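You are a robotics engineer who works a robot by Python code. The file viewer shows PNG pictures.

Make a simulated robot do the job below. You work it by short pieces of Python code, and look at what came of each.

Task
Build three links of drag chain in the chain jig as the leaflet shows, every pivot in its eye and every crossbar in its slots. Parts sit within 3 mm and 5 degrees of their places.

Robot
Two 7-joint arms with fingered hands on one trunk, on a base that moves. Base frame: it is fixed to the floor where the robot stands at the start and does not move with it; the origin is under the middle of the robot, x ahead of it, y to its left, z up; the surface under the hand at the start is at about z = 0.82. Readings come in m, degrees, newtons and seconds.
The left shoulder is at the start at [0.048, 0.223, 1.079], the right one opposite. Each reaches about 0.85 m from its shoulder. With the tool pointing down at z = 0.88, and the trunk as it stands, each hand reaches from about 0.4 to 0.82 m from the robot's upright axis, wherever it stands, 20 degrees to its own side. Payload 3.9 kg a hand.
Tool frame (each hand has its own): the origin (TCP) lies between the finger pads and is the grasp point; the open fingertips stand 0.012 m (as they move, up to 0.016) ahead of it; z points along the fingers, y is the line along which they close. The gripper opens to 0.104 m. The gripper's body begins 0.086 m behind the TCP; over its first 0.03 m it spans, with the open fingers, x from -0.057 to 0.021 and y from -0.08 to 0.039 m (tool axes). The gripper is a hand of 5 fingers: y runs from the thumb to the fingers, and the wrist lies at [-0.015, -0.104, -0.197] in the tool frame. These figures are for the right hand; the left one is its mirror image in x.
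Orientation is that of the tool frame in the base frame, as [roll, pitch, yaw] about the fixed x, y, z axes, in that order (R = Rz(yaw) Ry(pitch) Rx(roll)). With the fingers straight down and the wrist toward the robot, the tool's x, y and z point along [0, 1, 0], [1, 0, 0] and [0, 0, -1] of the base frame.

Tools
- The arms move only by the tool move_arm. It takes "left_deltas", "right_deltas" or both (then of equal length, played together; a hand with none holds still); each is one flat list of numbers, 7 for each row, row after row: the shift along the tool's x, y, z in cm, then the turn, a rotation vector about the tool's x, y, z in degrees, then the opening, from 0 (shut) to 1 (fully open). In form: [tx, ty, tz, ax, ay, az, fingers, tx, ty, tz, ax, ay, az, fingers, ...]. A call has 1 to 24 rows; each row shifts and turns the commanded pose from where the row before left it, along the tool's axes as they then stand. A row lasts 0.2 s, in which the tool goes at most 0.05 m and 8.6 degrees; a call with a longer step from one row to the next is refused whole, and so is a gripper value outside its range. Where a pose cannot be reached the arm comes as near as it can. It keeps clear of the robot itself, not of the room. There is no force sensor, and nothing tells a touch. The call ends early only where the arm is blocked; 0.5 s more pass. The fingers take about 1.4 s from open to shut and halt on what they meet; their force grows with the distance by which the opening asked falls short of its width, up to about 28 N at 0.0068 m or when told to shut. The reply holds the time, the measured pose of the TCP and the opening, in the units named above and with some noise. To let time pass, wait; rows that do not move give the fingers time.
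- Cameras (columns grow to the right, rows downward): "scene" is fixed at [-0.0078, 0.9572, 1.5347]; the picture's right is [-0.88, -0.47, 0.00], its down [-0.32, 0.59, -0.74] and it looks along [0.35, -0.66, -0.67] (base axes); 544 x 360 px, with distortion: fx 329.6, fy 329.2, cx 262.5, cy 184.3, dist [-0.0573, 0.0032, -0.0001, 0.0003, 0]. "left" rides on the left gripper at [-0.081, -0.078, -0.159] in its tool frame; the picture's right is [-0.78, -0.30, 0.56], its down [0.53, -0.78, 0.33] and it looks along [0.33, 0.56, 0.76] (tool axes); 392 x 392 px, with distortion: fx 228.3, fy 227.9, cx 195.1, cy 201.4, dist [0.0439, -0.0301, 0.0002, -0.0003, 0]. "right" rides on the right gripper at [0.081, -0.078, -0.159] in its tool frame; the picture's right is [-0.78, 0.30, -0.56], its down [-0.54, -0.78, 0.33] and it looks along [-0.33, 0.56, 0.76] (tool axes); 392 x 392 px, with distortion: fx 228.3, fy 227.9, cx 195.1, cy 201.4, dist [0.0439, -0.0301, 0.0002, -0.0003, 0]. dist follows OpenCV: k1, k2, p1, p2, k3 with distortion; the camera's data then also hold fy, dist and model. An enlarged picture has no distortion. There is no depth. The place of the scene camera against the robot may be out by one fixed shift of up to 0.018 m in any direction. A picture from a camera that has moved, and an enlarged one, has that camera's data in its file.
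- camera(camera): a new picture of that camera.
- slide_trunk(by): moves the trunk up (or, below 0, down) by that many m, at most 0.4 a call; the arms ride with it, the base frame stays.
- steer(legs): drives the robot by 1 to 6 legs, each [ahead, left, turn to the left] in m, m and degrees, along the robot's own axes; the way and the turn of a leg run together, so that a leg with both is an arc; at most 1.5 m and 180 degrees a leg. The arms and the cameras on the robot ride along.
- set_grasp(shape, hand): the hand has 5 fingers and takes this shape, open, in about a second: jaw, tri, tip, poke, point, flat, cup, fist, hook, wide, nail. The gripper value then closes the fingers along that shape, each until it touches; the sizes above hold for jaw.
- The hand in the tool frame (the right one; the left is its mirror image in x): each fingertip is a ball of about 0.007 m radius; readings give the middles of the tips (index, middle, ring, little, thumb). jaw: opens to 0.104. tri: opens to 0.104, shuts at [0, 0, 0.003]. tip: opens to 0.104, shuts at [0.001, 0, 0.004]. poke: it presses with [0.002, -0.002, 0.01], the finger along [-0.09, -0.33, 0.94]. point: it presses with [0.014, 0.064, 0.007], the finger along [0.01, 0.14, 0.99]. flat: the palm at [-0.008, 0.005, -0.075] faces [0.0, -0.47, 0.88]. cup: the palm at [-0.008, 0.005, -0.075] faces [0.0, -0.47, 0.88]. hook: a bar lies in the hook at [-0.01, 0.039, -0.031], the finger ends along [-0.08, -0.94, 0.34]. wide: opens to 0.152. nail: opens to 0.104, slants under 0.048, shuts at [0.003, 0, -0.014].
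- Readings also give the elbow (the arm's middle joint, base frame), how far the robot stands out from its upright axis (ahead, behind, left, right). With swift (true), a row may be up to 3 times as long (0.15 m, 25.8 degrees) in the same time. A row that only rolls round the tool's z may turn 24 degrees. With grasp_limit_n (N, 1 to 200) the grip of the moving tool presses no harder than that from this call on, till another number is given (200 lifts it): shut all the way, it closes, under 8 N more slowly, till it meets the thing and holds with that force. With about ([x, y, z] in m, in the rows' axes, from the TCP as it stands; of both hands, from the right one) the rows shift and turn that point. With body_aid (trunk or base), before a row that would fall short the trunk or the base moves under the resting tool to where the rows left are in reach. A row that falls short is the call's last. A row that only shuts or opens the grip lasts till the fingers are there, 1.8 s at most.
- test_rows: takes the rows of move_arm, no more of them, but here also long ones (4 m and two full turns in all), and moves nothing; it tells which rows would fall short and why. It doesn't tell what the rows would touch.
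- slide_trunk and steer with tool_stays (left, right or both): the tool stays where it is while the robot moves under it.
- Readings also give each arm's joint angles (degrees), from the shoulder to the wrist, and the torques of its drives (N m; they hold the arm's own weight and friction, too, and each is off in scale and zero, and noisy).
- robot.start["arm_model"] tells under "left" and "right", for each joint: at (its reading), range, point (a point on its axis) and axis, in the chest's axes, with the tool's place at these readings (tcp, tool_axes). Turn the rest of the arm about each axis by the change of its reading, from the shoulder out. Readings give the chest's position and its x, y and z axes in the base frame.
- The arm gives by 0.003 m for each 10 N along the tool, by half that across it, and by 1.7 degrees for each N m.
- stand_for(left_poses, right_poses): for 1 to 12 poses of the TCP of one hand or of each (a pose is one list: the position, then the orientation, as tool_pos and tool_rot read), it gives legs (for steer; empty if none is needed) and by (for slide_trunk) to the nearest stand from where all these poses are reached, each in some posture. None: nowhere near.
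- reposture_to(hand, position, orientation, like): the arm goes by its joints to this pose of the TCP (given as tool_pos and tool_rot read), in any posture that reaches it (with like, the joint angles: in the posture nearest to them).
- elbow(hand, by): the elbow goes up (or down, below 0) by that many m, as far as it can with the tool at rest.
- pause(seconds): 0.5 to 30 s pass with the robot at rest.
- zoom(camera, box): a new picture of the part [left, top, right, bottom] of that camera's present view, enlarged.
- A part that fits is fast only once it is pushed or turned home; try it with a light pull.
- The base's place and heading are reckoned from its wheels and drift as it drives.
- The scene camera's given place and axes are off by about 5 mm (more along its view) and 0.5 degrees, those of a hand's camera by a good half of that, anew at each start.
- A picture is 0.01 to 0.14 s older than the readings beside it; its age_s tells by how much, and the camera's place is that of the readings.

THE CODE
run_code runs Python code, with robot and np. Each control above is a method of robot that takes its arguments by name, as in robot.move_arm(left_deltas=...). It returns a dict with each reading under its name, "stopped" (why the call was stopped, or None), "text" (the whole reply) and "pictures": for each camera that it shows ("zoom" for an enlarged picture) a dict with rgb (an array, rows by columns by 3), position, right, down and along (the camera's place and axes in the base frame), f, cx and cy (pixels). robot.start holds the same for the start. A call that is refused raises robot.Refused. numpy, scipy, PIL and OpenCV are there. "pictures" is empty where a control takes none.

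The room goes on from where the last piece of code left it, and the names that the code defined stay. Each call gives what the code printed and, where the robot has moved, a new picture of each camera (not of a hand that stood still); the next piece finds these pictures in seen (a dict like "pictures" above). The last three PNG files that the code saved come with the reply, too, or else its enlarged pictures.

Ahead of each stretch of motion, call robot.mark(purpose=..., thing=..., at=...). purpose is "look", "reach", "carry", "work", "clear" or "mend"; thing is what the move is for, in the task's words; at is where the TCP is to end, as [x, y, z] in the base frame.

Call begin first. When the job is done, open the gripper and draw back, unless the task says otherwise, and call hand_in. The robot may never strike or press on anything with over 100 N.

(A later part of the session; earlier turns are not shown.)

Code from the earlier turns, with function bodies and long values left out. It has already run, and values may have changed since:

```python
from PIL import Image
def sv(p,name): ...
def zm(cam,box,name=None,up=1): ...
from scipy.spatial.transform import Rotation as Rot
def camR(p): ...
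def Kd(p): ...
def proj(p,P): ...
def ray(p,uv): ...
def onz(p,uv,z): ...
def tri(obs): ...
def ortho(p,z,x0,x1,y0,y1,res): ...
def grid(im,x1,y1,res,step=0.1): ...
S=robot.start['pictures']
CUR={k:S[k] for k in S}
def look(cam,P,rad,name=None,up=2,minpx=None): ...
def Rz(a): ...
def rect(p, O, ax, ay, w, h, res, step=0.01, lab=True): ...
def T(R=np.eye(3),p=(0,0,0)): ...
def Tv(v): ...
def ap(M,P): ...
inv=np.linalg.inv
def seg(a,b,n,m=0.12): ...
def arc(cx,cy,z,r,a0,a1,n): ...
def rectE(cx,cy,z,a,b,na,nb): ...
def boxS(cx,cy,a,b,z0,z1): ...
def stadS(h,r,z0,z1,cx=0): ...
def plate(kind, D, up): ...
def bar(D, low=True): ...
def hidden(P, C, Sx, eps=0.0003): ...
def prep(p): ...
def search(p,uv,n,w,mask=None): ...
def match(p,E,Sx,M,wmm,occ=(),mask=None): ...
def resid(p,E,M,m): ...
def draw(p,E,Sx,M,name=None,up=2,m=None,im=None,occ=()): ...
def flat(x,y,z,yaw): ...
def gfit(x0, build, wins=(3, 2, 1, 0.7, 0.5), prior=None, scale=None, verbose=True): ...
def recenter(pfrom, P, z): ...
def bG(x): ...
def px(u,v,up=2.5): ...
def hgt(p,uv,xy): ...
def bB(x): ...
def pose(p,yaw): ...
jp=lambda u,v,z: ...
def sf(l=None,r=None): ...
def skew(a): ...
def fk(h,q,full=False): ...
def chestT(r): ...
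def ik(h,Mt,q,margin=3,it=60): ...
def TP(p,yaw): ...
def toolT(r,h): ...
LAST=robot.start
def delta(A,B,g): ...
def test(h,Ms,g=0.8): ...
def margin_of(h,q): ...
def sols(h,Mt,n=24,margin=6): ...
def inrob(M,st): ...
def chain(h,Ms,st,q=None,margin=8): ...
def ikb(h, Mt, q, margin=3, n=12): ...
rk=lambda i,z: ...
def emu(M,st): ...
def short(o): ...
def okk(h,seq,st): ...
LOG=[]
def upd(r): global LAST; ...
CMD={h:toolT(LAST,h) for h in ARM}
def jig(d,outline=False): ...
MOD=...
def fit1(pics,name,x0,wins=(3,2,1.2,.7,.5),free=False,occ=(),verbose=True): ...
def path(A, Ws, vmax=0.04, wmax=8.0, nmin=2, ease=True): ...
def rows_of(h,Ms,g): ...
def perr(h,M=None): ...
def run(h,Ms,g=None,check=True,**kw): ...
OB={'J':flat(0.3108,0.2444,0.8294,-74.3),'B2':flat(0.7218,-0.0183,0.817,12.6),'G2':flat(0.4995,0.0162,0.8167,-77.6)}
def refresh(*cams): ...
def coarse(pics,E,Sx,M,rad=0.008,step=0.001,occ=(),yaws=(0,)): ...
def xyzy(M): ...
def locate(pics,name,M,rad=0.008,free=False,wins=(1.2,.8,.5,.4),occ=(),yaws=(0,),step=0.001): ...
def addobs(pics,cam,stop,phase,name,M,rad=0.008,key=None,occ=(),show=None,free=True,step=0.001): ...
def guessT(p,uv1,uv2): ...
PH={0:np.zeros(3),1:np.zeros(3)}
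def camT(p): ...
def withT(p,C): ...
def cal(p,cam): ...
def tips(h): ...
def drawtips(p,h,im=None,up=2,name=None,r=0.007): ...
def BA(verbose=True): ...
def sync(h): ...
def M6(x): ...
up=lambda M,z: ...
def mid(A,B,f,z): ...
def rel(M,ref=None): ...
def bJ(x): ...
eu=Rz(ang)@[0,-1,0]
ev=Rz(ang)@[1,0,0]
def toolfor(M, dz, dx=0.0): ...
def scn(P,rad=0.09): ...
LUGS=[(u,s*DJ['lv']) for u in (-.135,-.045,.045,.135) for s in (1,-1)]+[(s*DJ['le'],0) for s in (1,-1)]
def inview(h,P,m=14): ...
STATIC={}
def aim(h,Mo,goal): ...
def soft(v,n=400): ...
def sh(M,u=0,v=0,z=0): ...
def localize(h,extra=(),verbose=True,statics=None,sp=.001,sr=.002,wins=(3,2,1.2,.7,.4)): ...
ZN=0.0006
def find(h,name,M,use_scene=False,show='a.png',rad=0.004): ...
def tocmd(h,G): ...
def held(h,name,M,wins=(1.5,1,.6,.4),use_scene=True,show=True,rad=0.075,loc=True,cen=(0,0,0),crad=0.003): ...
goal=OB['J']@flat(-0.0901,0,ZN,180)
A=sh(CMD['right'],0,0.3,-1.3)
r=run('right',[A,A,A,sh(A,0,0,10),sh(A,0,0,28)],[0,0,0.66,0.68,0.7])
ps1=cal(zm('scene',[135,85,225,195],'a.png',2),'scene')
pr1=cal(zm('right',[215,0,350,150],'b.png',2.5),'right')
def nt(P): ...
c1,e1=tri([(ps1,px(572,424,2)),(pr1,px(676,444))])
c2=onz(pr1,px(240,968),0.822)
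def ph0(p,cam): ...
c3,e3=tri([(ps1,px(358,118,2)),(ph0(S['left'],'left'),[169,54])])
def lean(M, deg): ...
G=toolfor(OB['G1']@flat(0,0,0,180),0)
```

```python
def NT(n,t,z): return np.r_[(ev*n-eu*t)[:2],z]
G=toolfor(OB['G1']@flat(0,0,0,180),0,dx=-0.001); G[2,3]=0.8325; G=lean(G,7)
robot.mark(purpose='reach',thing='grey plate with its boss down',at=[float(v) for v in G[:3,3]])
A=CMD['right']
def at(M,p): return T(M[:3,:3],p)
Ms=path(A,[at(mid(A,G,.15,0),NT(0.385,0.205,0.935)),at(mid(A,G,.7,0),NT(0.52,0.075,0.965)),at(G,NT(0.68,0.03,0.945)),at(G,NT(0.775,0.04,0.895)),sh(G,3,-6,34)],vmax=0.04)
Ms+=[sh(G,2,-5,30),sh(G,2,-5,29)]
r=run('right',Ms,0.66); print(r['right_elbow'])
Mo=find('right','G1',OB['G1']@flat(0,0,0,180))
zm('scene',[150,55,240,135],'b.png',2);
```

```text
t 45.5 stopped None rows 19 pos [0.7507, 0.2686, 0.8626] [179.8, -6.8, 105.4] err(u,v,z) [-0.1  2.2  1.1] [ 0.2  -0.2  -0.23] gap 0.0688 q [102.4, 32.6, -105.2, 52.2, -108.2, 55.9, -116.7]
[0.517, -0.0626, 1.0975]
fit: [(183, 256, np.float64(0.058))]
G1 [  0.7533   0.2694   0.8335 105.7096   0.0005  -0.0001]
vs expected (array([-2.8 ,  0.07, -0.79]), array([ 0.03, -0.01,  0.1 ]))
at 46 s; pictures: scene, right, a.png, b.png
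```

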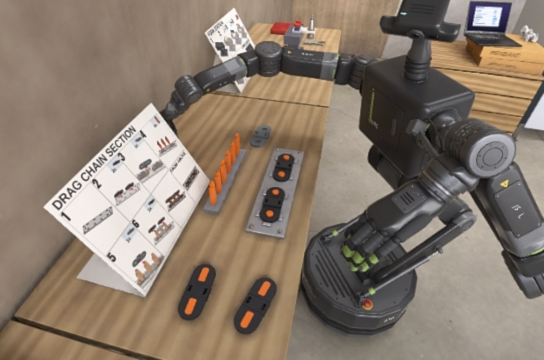

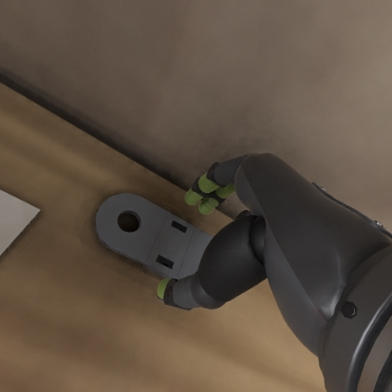

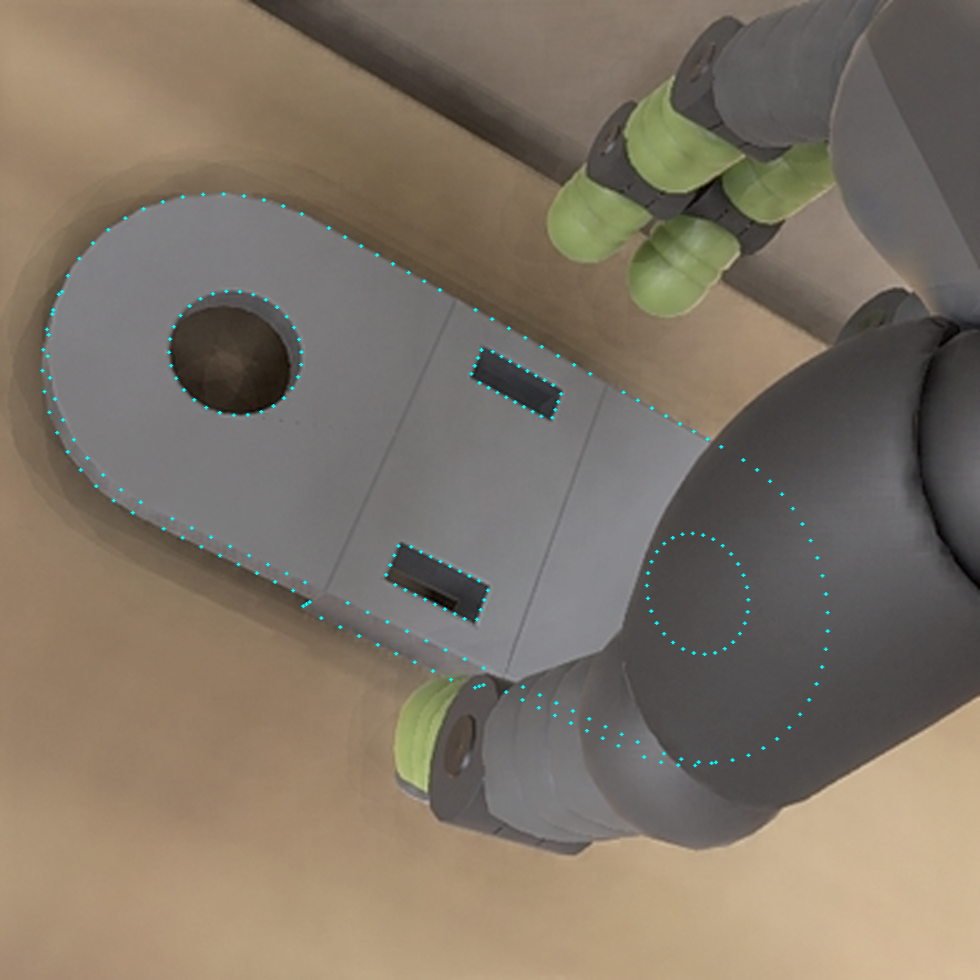

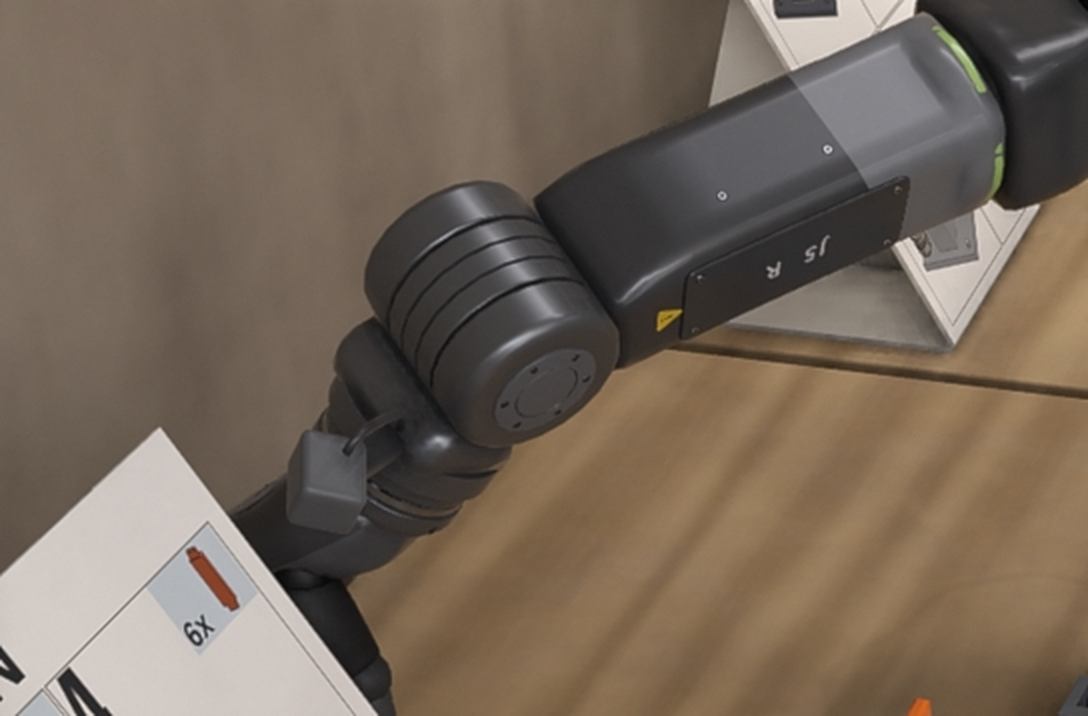

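```python
G=toolfor(Mo,0,dx=-0.0005); G[2,3]=Mo[2,3]-0.014+0.0118; G=lean(sh(G,0,0.5,0),7)
Gc=tocmd('right',G); Gc=sh(Gc,0,0,-0.3)
r=run('right',[up(Gc,0.02),up(Gc,0.010),up(Gc,0.003),Gc,Gc],0.66); print(toolT(LAST,'right')[:3,3]-G[:3,3],r['right_joint torques'])
Mo=find('right','G1',Mo,rad=0.002); print((inv(toolT(LAST,'right'))@Mo)[:3,3])
```

```text
t 47.0 stopped None rows 5 pos [0.753, 0.27, 0.8335] [-179.8, -7.0, 105.8] err(u,v,z) [-1.3  1.6  3.6] [-0.   -0.2  -0.12] gap 0.069 q [99.0, 31.5, -105.1, 49.5, -108.3, 52.7, -117.3]
[-0.0009  0.0009  0.0022] [17.5, 2.06, 3.25, -0.07, -0.26, -0.17, 0.32]
fit: [(190, 255, np.float64(0.072))]
G1 [  0.751    0.2698   0.8342 105.4116   0.0054   0.0098]
vs expected (array([1.05, 2.05, 0.67]), array([ 0.28,  0.57, -0.3 ]))
[ 0.0005 -0.002  -0.0006]
at 47 s; pictures: scene, right, a.png
```

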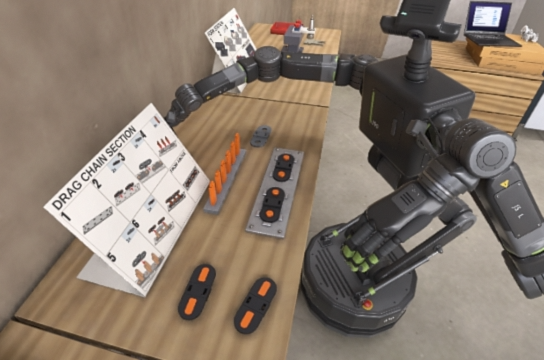

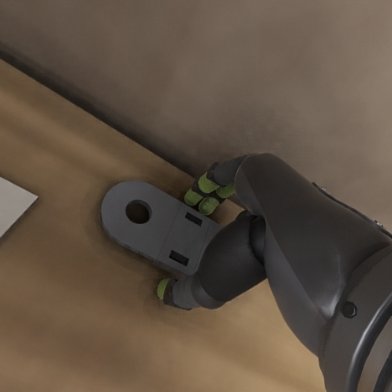

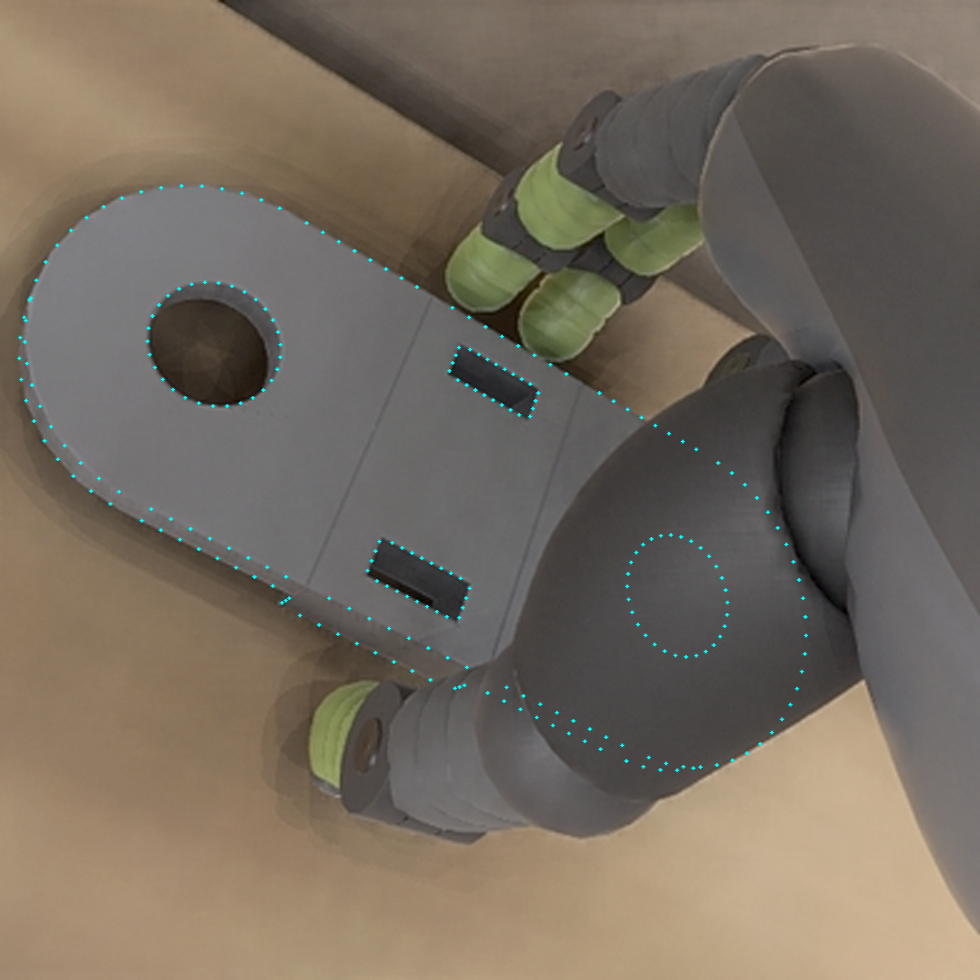

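```python
A=sh(CMD['right'],0,-0.5,-1.0)
r=run('right',[A,A],[0.64,0.0],grasp_limit_n=10); print(r['right_fingertips'],r['right_joint torques'],LOG[-3]['right_joint torques'])
del STATIC['G1']
Mo,HND=held('right','G1',Mo,loc=False,use_scene=False)
```

```text
t 48.2 stopped None rows 2 pos [0.7532, 0.2705, 0.833] [180.0, -7.0, 105.9] err(u,v,z) [-1.7  2.5  4.1] [ 0.2  -0.2  -0.04] gap 0.0516 q [99.0, 31.5, -105.2, 49.5, -108.5, 52.6, -117.2]
[[0.0083, 0.0339, 0.0038], [-0.0082, 0.035, 0.0028], [-0.0255, -0.0068, -0.0619], [-0.0361, -0.0084, -0.0682], [0.0007, -0.031, 0.0028]] [17.24, 1.59, 3.43, 0.39, 0.27, 0.2, 0.24] [19.92, 1.95, 4.27, -0.55, -0.41, -0.2, 0.29]
fit: [(180, 256, np.float64(0.061))]
in jig [ 89.55 433.09   2.94] [  -0.09   -0.09 -179.21]  in hand [ 1.31  0.39 -1.51] [-0.04 -6.91 -0.76]
at 48 s; pictures: scene, right, a.png
```

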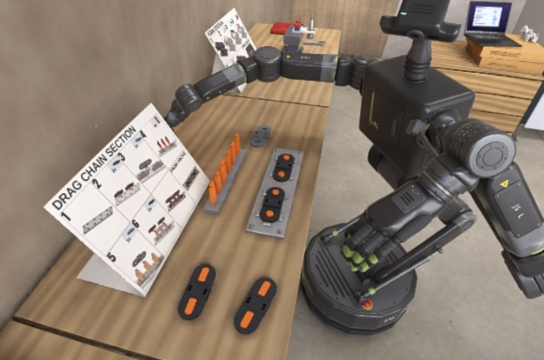

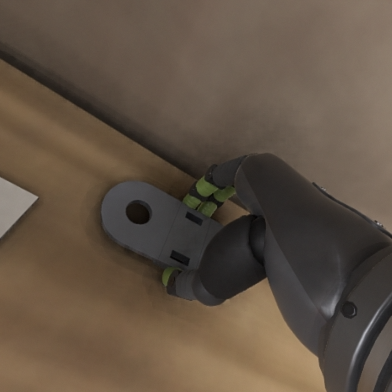

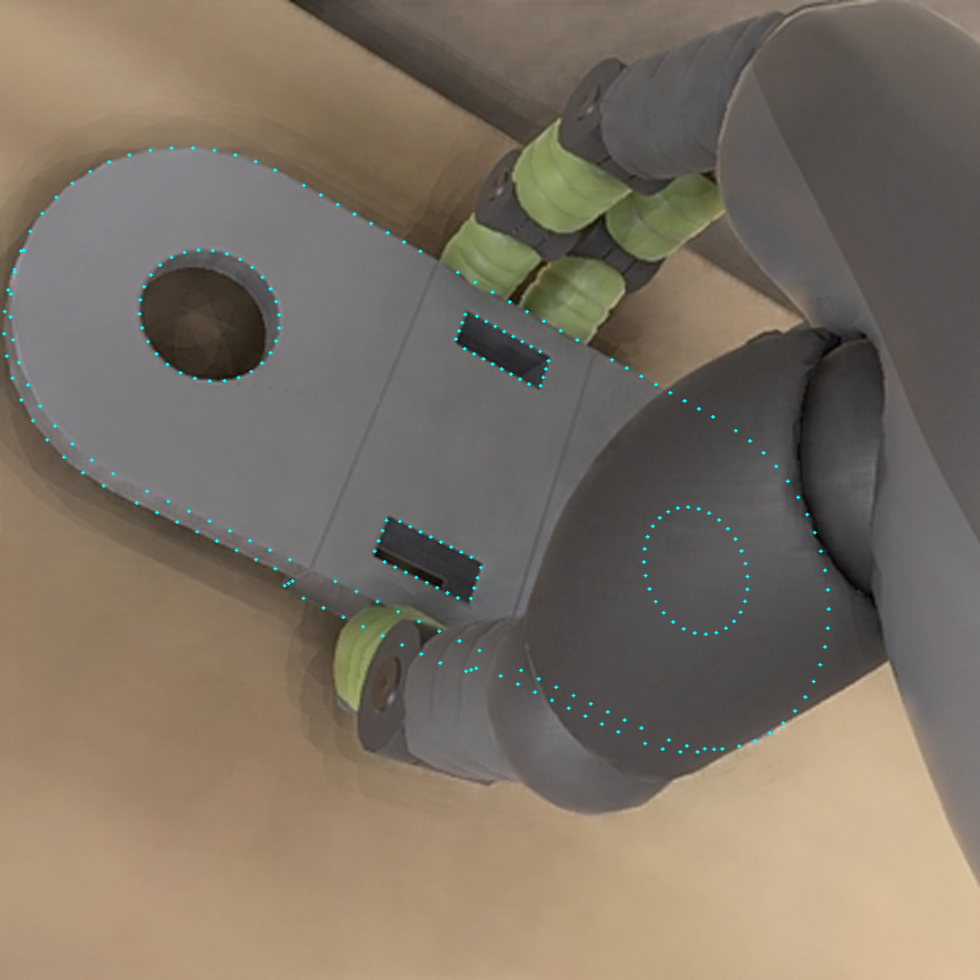

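```python
pv1=ap(STATIC['B1'][1],[-0.045,0,0]); pv2=ap(STATIC['B2'][1],[0.045,0,0])
a1,a2=ap(inv(OB['J']),pv1),ap(inv(OB['J']),pv2); print(a1,a2)
goal=OB['J']@flat((a1[0]+a2[0])/2,(a1[1]+a2[1])/2,ZN+0.014,180+np.degrees(np.arctan2(a2[1]-a1[1],a2[0]-a1[0])))
Tg=goal@inv(HND); A=CMD['right']
robot.mark(purpose='carry',thing='grey plate with its boss down',at=[float(v) for v in Tg[:3,3]])
Ms=path(A,[sh(A,1,-2,18),at(A,NT(0.765,0.04,0.895)),at(A,NT(0.66,0.035,0.95)),at(Tg,NT(0.52,0.07,0.962)),at(Tg,NT(0.41,0.125,0.93)),up(Tg,0.035)],vmax=0.036)
Ms+=[up(Tg,0.024),up(Tg,0.017),up(Tg,0.014)]
r=run('right',Ms); print(r['right_fingertips'])
Mo,HND=held('right','G1',toolT(LAST,'right')@HND,crad=0.004)
```

```text
[-0.044   0.0003  0.0006] [ 0.0449 -0.0007  0.0006]
t 52.5 stopped None rows 20 pos [0.3121, 0.2407, 0.8589] [-179.7, -6.6, 104.5] err(u,v,z) [-2.9  0.9  0.2] [-0.22 -0.3   0.08] gap 0.0503 q [112.9, 14.4, -107.7, 122.1, -113.0, 95.2, -37.0]
[[0.0083, 0.0339, 0.0038], [-0.0082, 0.0344, 0.0039], [-0.0253, -0.0048, -0.0651], [-0.0369, -0.0055, -0.071], [0.0012, -0.0315, 0.0036]]
reading is off by (u,v,z) [ 1.41 -0.44  0.26] [0.03 0.01 0.11]
fit: [(173, 255, np.float64(0.192)), (252, 265, np.float64(0.244))]
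in jig [-1.26 -0.39 29.34] [  0.95   1.07 178.63]  in hand [ 1.56 -0.26 -1.73] [ 0.68 -7.68  0.19]
at 53 s; pictures: scene, right, a.png, b.png
```

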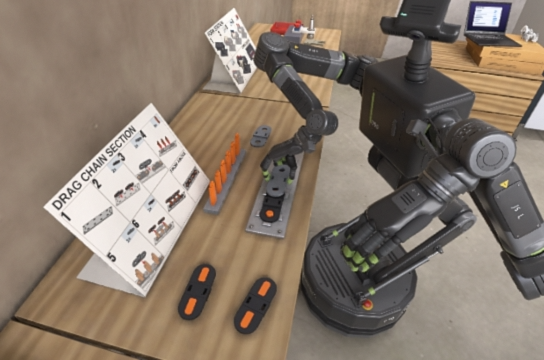

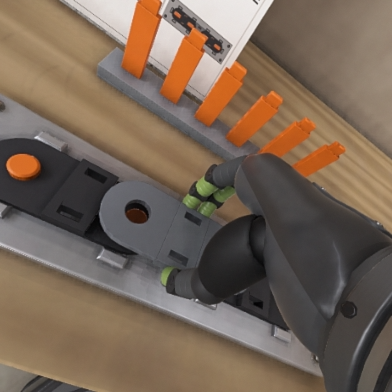

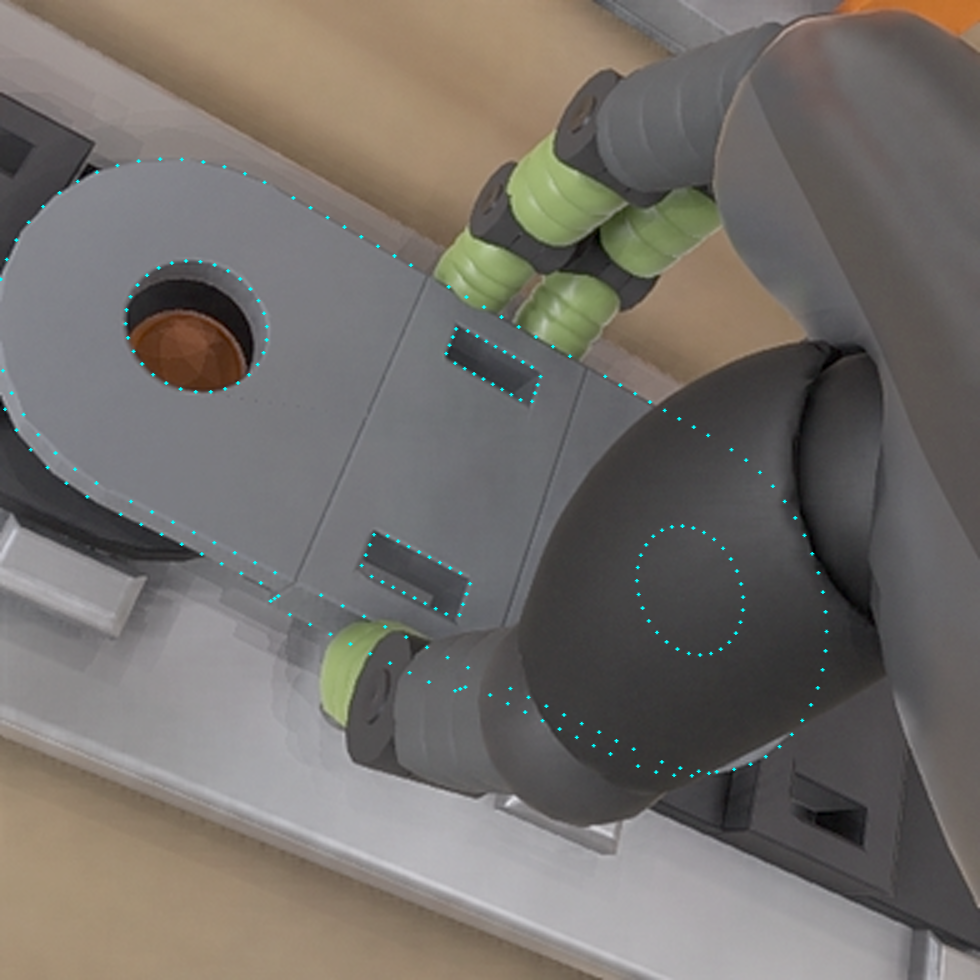

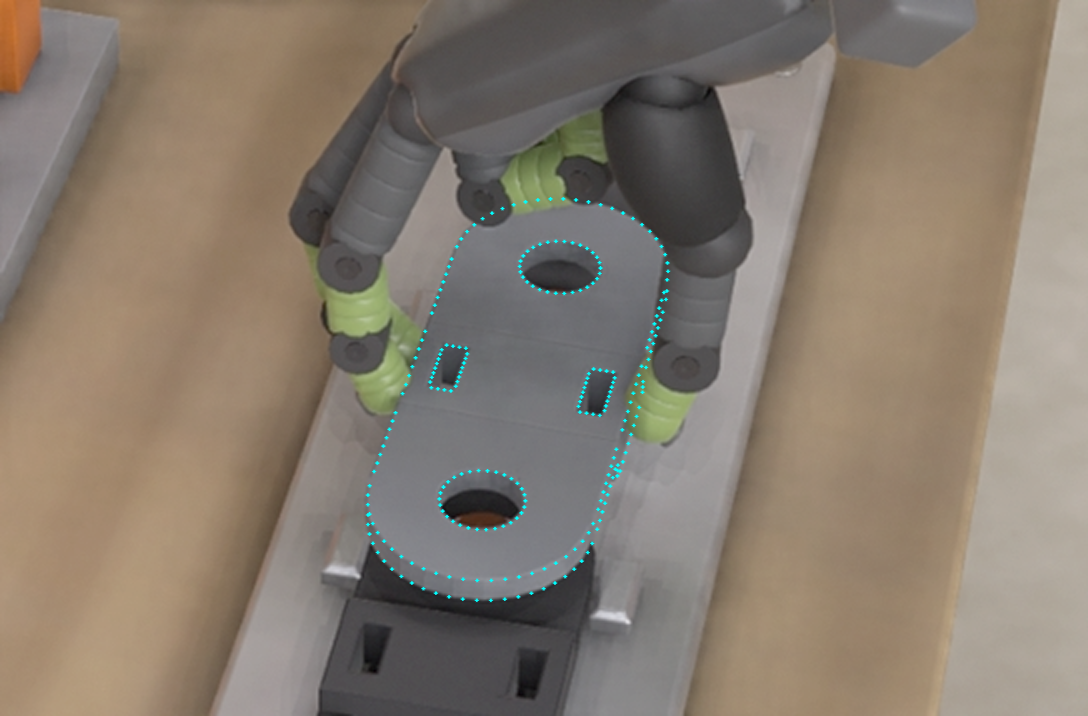

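```python
Tg=aim('right',Mo,goal)
r=run('right',[up(Tg,0.0115),up(Tg,0.009),up(Tg,0.008)]); print(r['right_fingertips'],r['right_joint torques'])
Mo,HND=held('right','G1',toolT(LAST,'right')@HND,crad=0.002); print('to goal',rel(Mo,goal@flat(0,0,0,180)))
```

```text
t 53.3 stopped None rows 3 pos [0.3117, 0.238, 0.8532] [179.0, -7.8, 105.3] err(u,v,z) [-2.1 -0.5  1.3] [ 0.13 -0.18 -0.  ] gap 0.0503 q [112.3, 14.2, -109.0, 123.3, -115.8, 95.1, -35.1]
[[0.0083, 0.0339, 0.0038], [-0.0082, 0.0344, 0.0039], [-0.0253, -0.0048, -0.0651], [-0.0369, -0.0055, -0.071], [0.0012, -0.0315, 0.0036]] [14.02, 2.17, 5.04, 0.11, -0.66, 0.82, 0.41]
reading is off by (u,v,z) [ 0.26  0.37 -0.08] [ 0.02 -0.11  0.13]
fit: [(171, 255, np.float64(0.221)), (258, 265, np.float64(0.293))]
in jig [-0.4  -0.64 23.44] [ -0.31  -0.09 179.44]  in hand [ 2.07 -0.14 -1.77] [ 0.7  -7.59  0.03]
to goal (array([-0.84, -0.46,  8.84]), array([  -0.31,   -0.09, -179.9 ]))
at 53 s; pictures: scene, right, a.png, b.png
```

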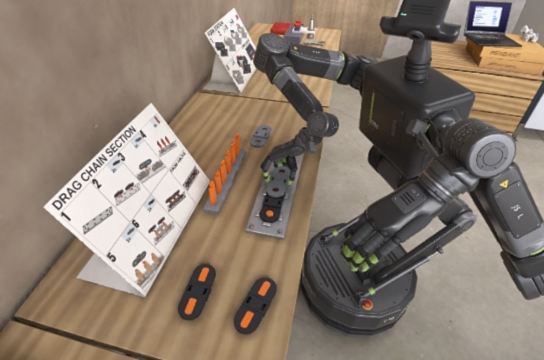

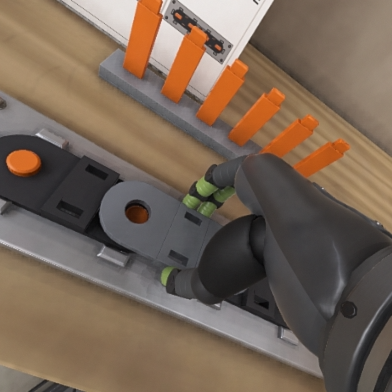

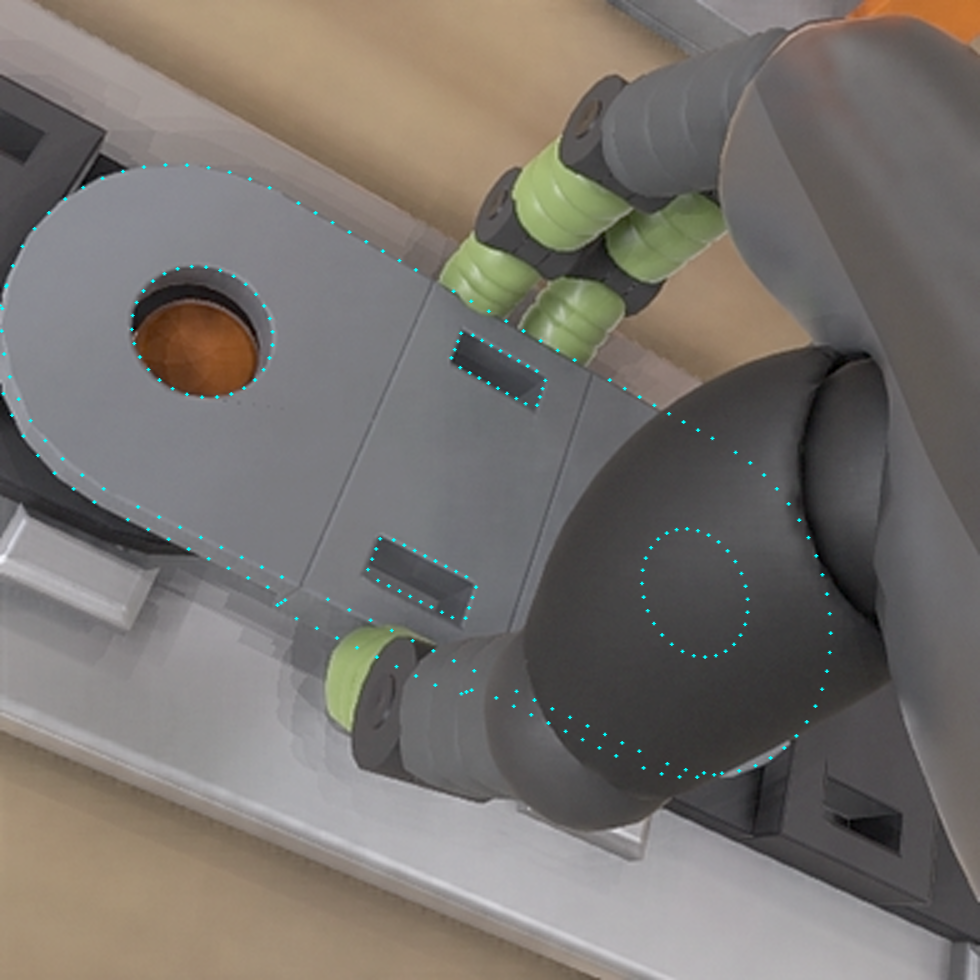

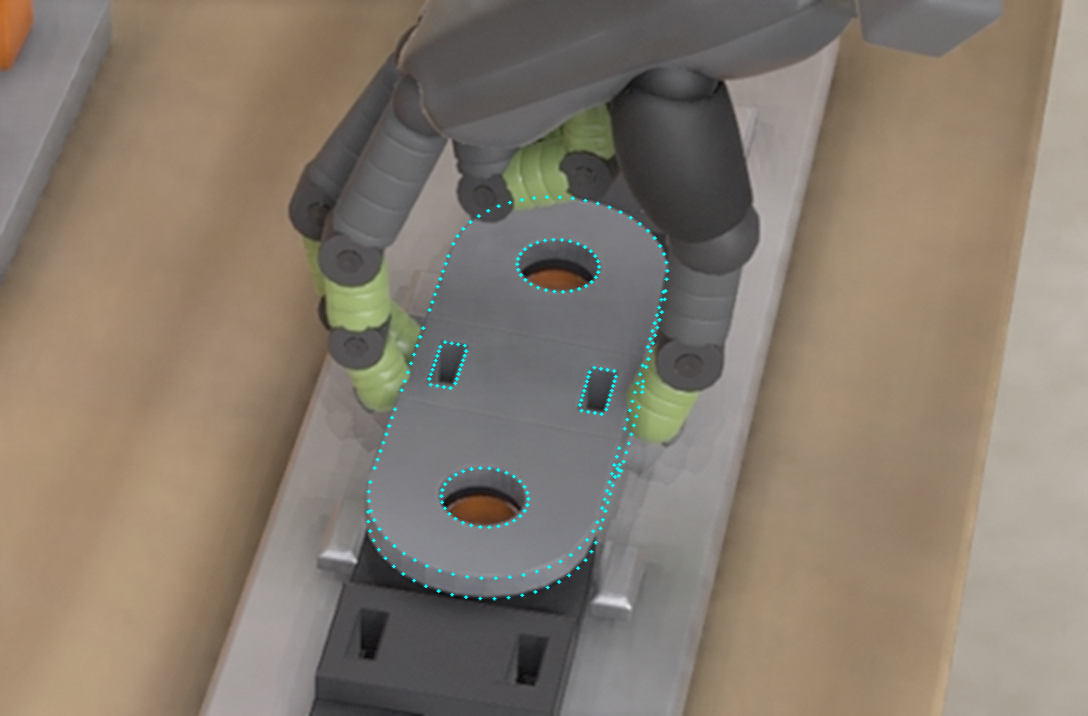

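```python
Mh,Hh=held('right','G1',Mo,crad=0.001,use_scene=False); print('to goal',rel(Mh,goal@flat(0,0,0,180)))
```

```text
reading is off by (u,v,z) [ 0.25  0.53 -0.66] [0.06 0.06 0.16]
fit: [(171, 255, np.float64(0.102))]
in jig [-0.52 -0.71 22.51] [ -1.2    0.27 178.92]  in hand [ 2.14 -0.38 -1.41] [-0.18 -8.14  0.51]
to goal (array([-0.96, -0.54,  7.91]), array([ -1.2 ,   0.27, 179.58]))
at 53 s; pictures: a.png
```

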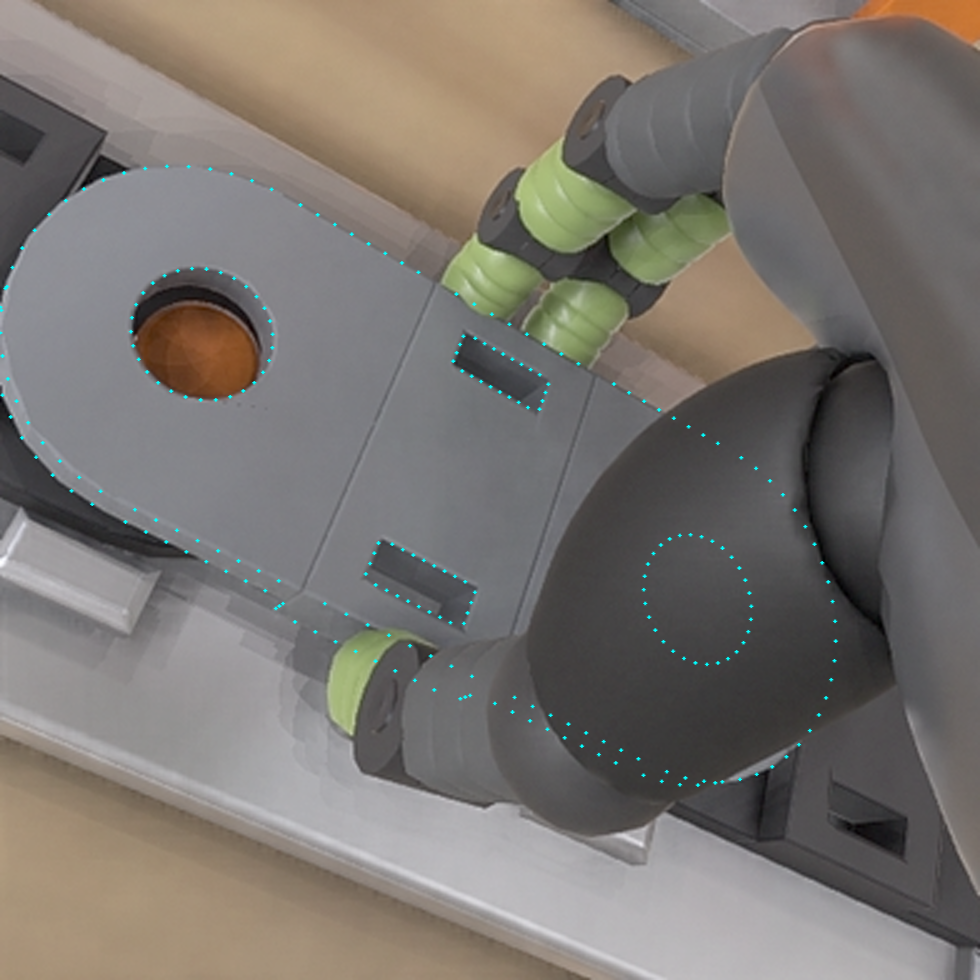

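```python
A=sh(CMD['right'],1.0,0.5,0)
r=run('right',[sh(A,0,0,-0.5),sh(A,0,0,-2),sh(A,0,0,-4),sh(A,0,0,-6.5),sh(A,0,0,-9.5)]); print(r['right_fingertips'],r['right_joint torques'])
Mo,HND=held('right','G1',toolT(LAST,'right')@HND,crad=0.002); print('to goal',rel(Mo,goal@flat(0,0,0,180)))
```

```text
t 54.6 stopped None rows 5 pos [0.3137, 0.2387, 0.8485] [178.7, -8.1, 105.3] err(u,v,z) [-3.2  1.1  6.1] [ 0.43  0.12 -0.04] gap 0.0517 q [111.7, 14.4, -109.7, 123.4, -117.0, 94.9, -34.7]
[[0.0083, 0.0339, 0.0038], [-0.0082, 0.0344, 0.0039], [-0.0253, -0.0048, -0.0651], [-0.0369, -0.0055, -0.071], [0.0012, -0.0315, 0.0036]] [9.33, 1.41, 2.23, 0.45, 0.35, -0.14, 0.22]
reading is off by (u,v,z) [-0.56 -0.38 -0.67] [0.06 0.02 0.13]
fit: [(184, 255, np.float64(0.097)), (228, 255, np.float64(0.164))]
in jig [ 0.28  0.24 19.92] [ -0.62   4.34 179.47]  in hand [ 0.73 -0.55 -3.75] [  0.73 -12.45  -0.12]
to goal (array([-0.18,  0.43,  5.32]), array([  -0.62,    4.34, -179.87]))
at 55 s; pictures: scene, right, a.png, b.png
```

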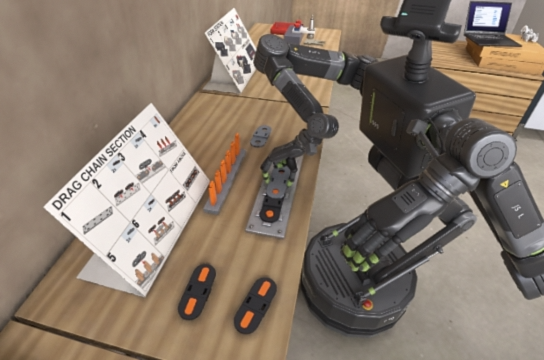

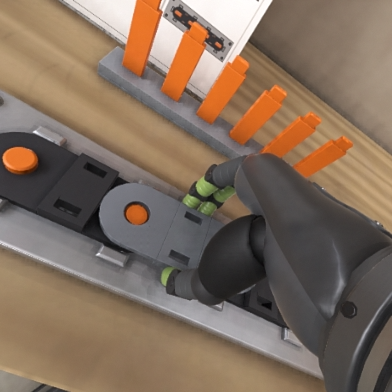

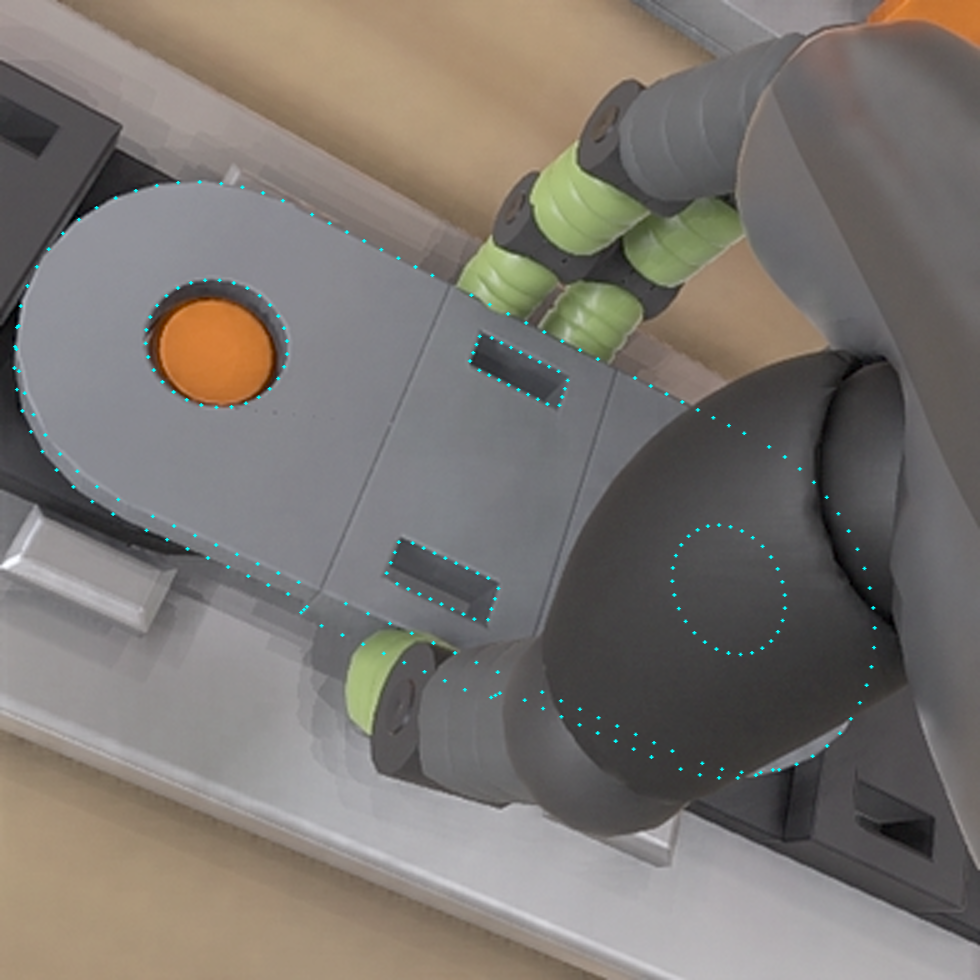

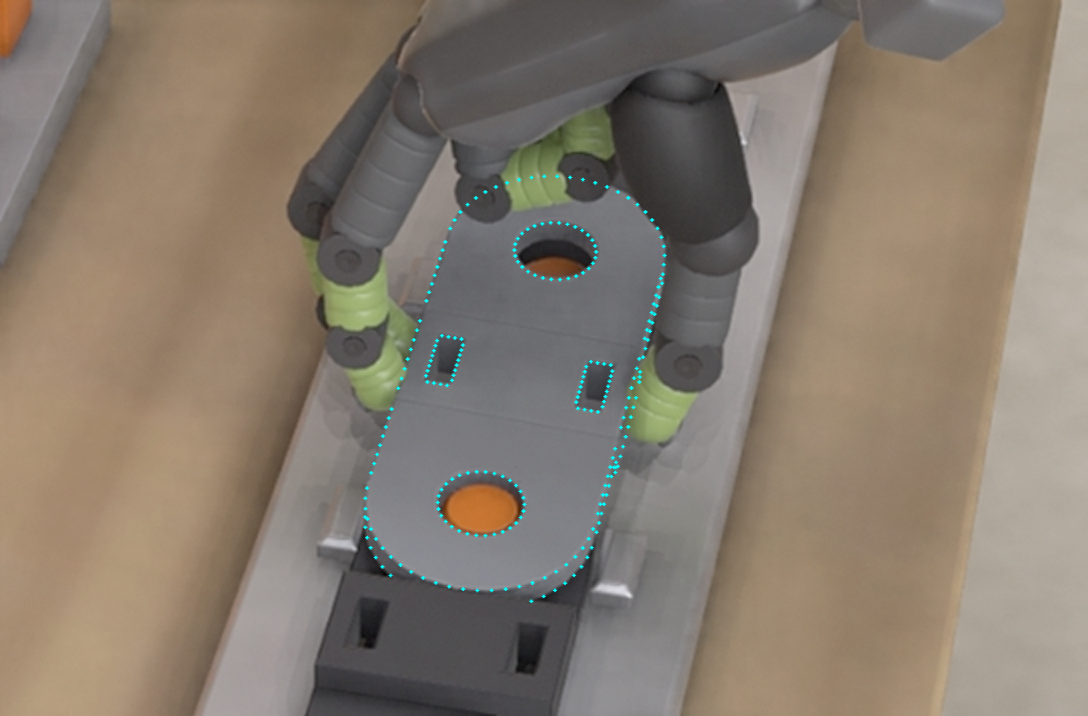

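```python
def remeasure(h,names,extra=(),scene=True,show=None):
    # joint fit: hand pose correction and the planar poses of parts lying in the jig
    refresh(h,'scene')
    allocc={k:(M,MOD[n][1]) for k,(n,M) in STATIC.items()}; eo=[(M,MOD[n][1]) for n,M in extra]
    occ=list(allocc.values())+eo; B=[]
    for u,v in LUGS:
        P=ap(OB['J'],[u,v,0.004])
        if inview(h,P) and not any(hidden(ap(inv(Mo),P)[None],ap(inv(Mo),CUR[h]['position']),So)[0] for Mo,So in occ):
            E,Sx=MOD['J']; k=(abs(E[:,0]-u)<0.014)&(abs(E[:,1]-v)<0.014)
            B.append(('J',True,cal(look(h,P,0.022),h),E[k],Sx,occ))
    for k in names:
        n,M=STATIC[k]; o=[v for kk,v in allocc.items() if kk!=k]+eo
        if any(inview(h,ap(M,[d,0,0])) for d in (-.04,0,.04)): B.append((k,True,cal(look(h,M[:3,3],0.07),h),*MOD[n],o))
        if scene: B.append((k,False,scn(M[:3,3]),*MOD[n],o))
    if scene:
        for u in (-.11,.11): B.append(('J',False,scn(ap(OB['J'],[u,0,0])),*MOD['J'],occ))
    P0=T(p=toolT(LAST,h)[:3,3]); X=lambda x: P0@Tv(x[:6])@inv(P0)
    def pose_(k,x):
        if k=='J': return OB['J']
        i=9+3*names.index(k); return STATIC[k][1]@flat(x[i],x[i+1],0,np.degrees(x[i+2]))
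    def b(x):
        out=[]
        for k,hand,p,E,Sx,o in B:
            Xi=inv(X(x)) if hand else T(p=x[6:9])
            out.append((p,E,Sx,Xi@pose_(k,x),[(Xi@Mo,So) for Mo,So in o]))
        return out
    n=len(names); sg=np.r_[[.002]*3,[.001]*3,[.0005]*3,[.003,.003,.03]*n]
    x=gfit(np.zeros(9+3*n),b,wins=(2,1.2,.7,.4),prior=lambda x:soft(x/sg,50),scale=sg)
    print('hand off',np.round([x[:3]@eu*1000,x[:3]@ev*1000,x[2]*1000],2),np.round(np.degrees(x[3:6]),2),'scene off',np.round([x[6:9]@eu*1000,x[6:9]@ev*1000,x[8]*1000],2))
    out={k:pose_(k,x) for k in names}
    for k in names: print(k,*rel(out[k]))
    if show:
        bb=b(x); ims=[draw(*q[:4],up=2,occ=q[4]) for q,Bq in zip(bb,B) if Bq[0]!='J' and Bq[1]]
        if ims: Image.fromarray(np.hstack(ims)).save(show)
    return out,X(x)
o,X=remeasure('right',['B1','B2'],[('G1',Mo)],show='a.png')
```

```text
fit: [(24, 25, np.float64(0.067)), (33, 33, np.float64(0.159)), (15, 33, np.float64(0.012)), (29, 33, np.float64(0.085)), (214, 237, np.float64(0.105)), (254, 257, np.float64(0.143)), (102, 219, np.float64(0.261)), (99, 213, np.float64(0.3)), (175, 339, np.float64(0.342)), (67, 339, np.float64(0.275))]
hand off [-0.56 -0.17 -0.8 ] [ 0.04 -0.01  0.08] scene off [ 0.13 -0.29  0.05]
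B1 [-88.95   0.08   0.6 ] [   0.      0.   -179.29]
B2 [89.33 -0.44  0.6 ] [   0.      0.   -179.85]
at 55 s; pictures: a.png
```

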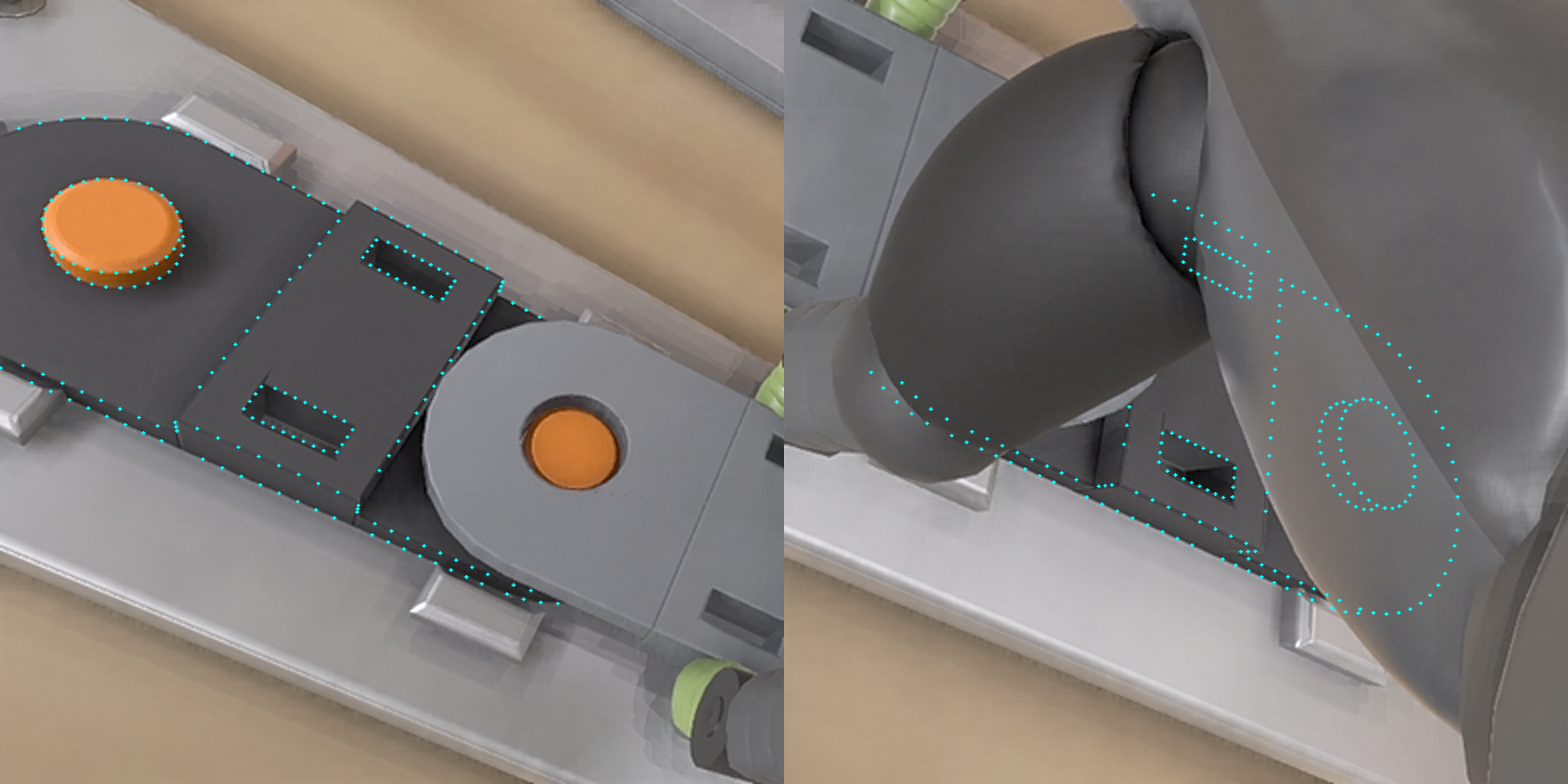

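```python
robot.mark(purpose='work',thing='grey plate with its boss down',at=[float(v) for v in sh(toolT(LAST,'right'),-1,0,-5)[:3,3]])
A=CMD['right']
r=run('right',[sh(A,0,0,3),sh(A,-0.3,0,4.8),sh(A,-1.2,0,4.8),sh(A,-2.0,0,4.8)]); print(r['right_fingertips'],r['right_joint torques'])
Mo,HND=held('right','G1',toolT(LAST,'right')@HND,crad=0.002,show=True)
o,X=remeasure('right',['B1','B2'],[('G1',Mo)])
```

```text
t 55.7 stopped None rows 4 pos [0.3151, 0.2403, 0.8486] [179.1, -7.8, 105.2] err(u,v,z) [-2.3  2.9  1.4] [ 0.03 -0.18 -0.09] gap 0.0517 q [111.8, 14.3, -109.5, 123.0, -116.6, 94.8, -35.2]
[[0.0083, 0.0339, 0.0038], [-0.0082, 0.0344, 0.0039], [-0.0253, -0.0048, -0.0651], [-0.0369, -0.0055, -0.071], [0.0002, -0.0326, 0.003]] [13.97, 2.1, 4.49, -0.28, -0.79, 0.76, 0.36]
reading is off by (u,v,z) [ 1.78 -0.58 -1.74] [0.03 0.14 0.16]
fit: [(169, 255, np.float64(0.154)), (246, 255, np.float64(0.145))]
in jig [ 0.22  0.83 18.13] [  0.41   2.46 179.88]  in hand [ 1.82 -1.6  -2.78] [  1.35 -10.4   -0.43]
fit: [(23, 25, np.float64(0.047)), (33, 33, np.float64(0.182)), (20, 33, np.float64(0.051)), (28, 33, np.float64(0.1)), (215, 238, np.float64(0.098)), (245, 257, np.float64(0.151)), (102, 224, np.float64(0.267)), (102, 218, np.float64(0.327)), (175, 339, np.float64(0.332)), (72, 339, np.float64(0.23))]
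hand off [ 0.75 -0.67 -0.75] [ 0.03 -0.01  0.07] scene off [ 0.14 -0.24  0.09]
B1 [-90.3    0.15   0.6 ] [   0.      0.   -179.41]
B2 [90.27 -0.38  0.6 ] [  0.     0.   179.83]
at 56 s; pictures: scene, a.png, b.png
```

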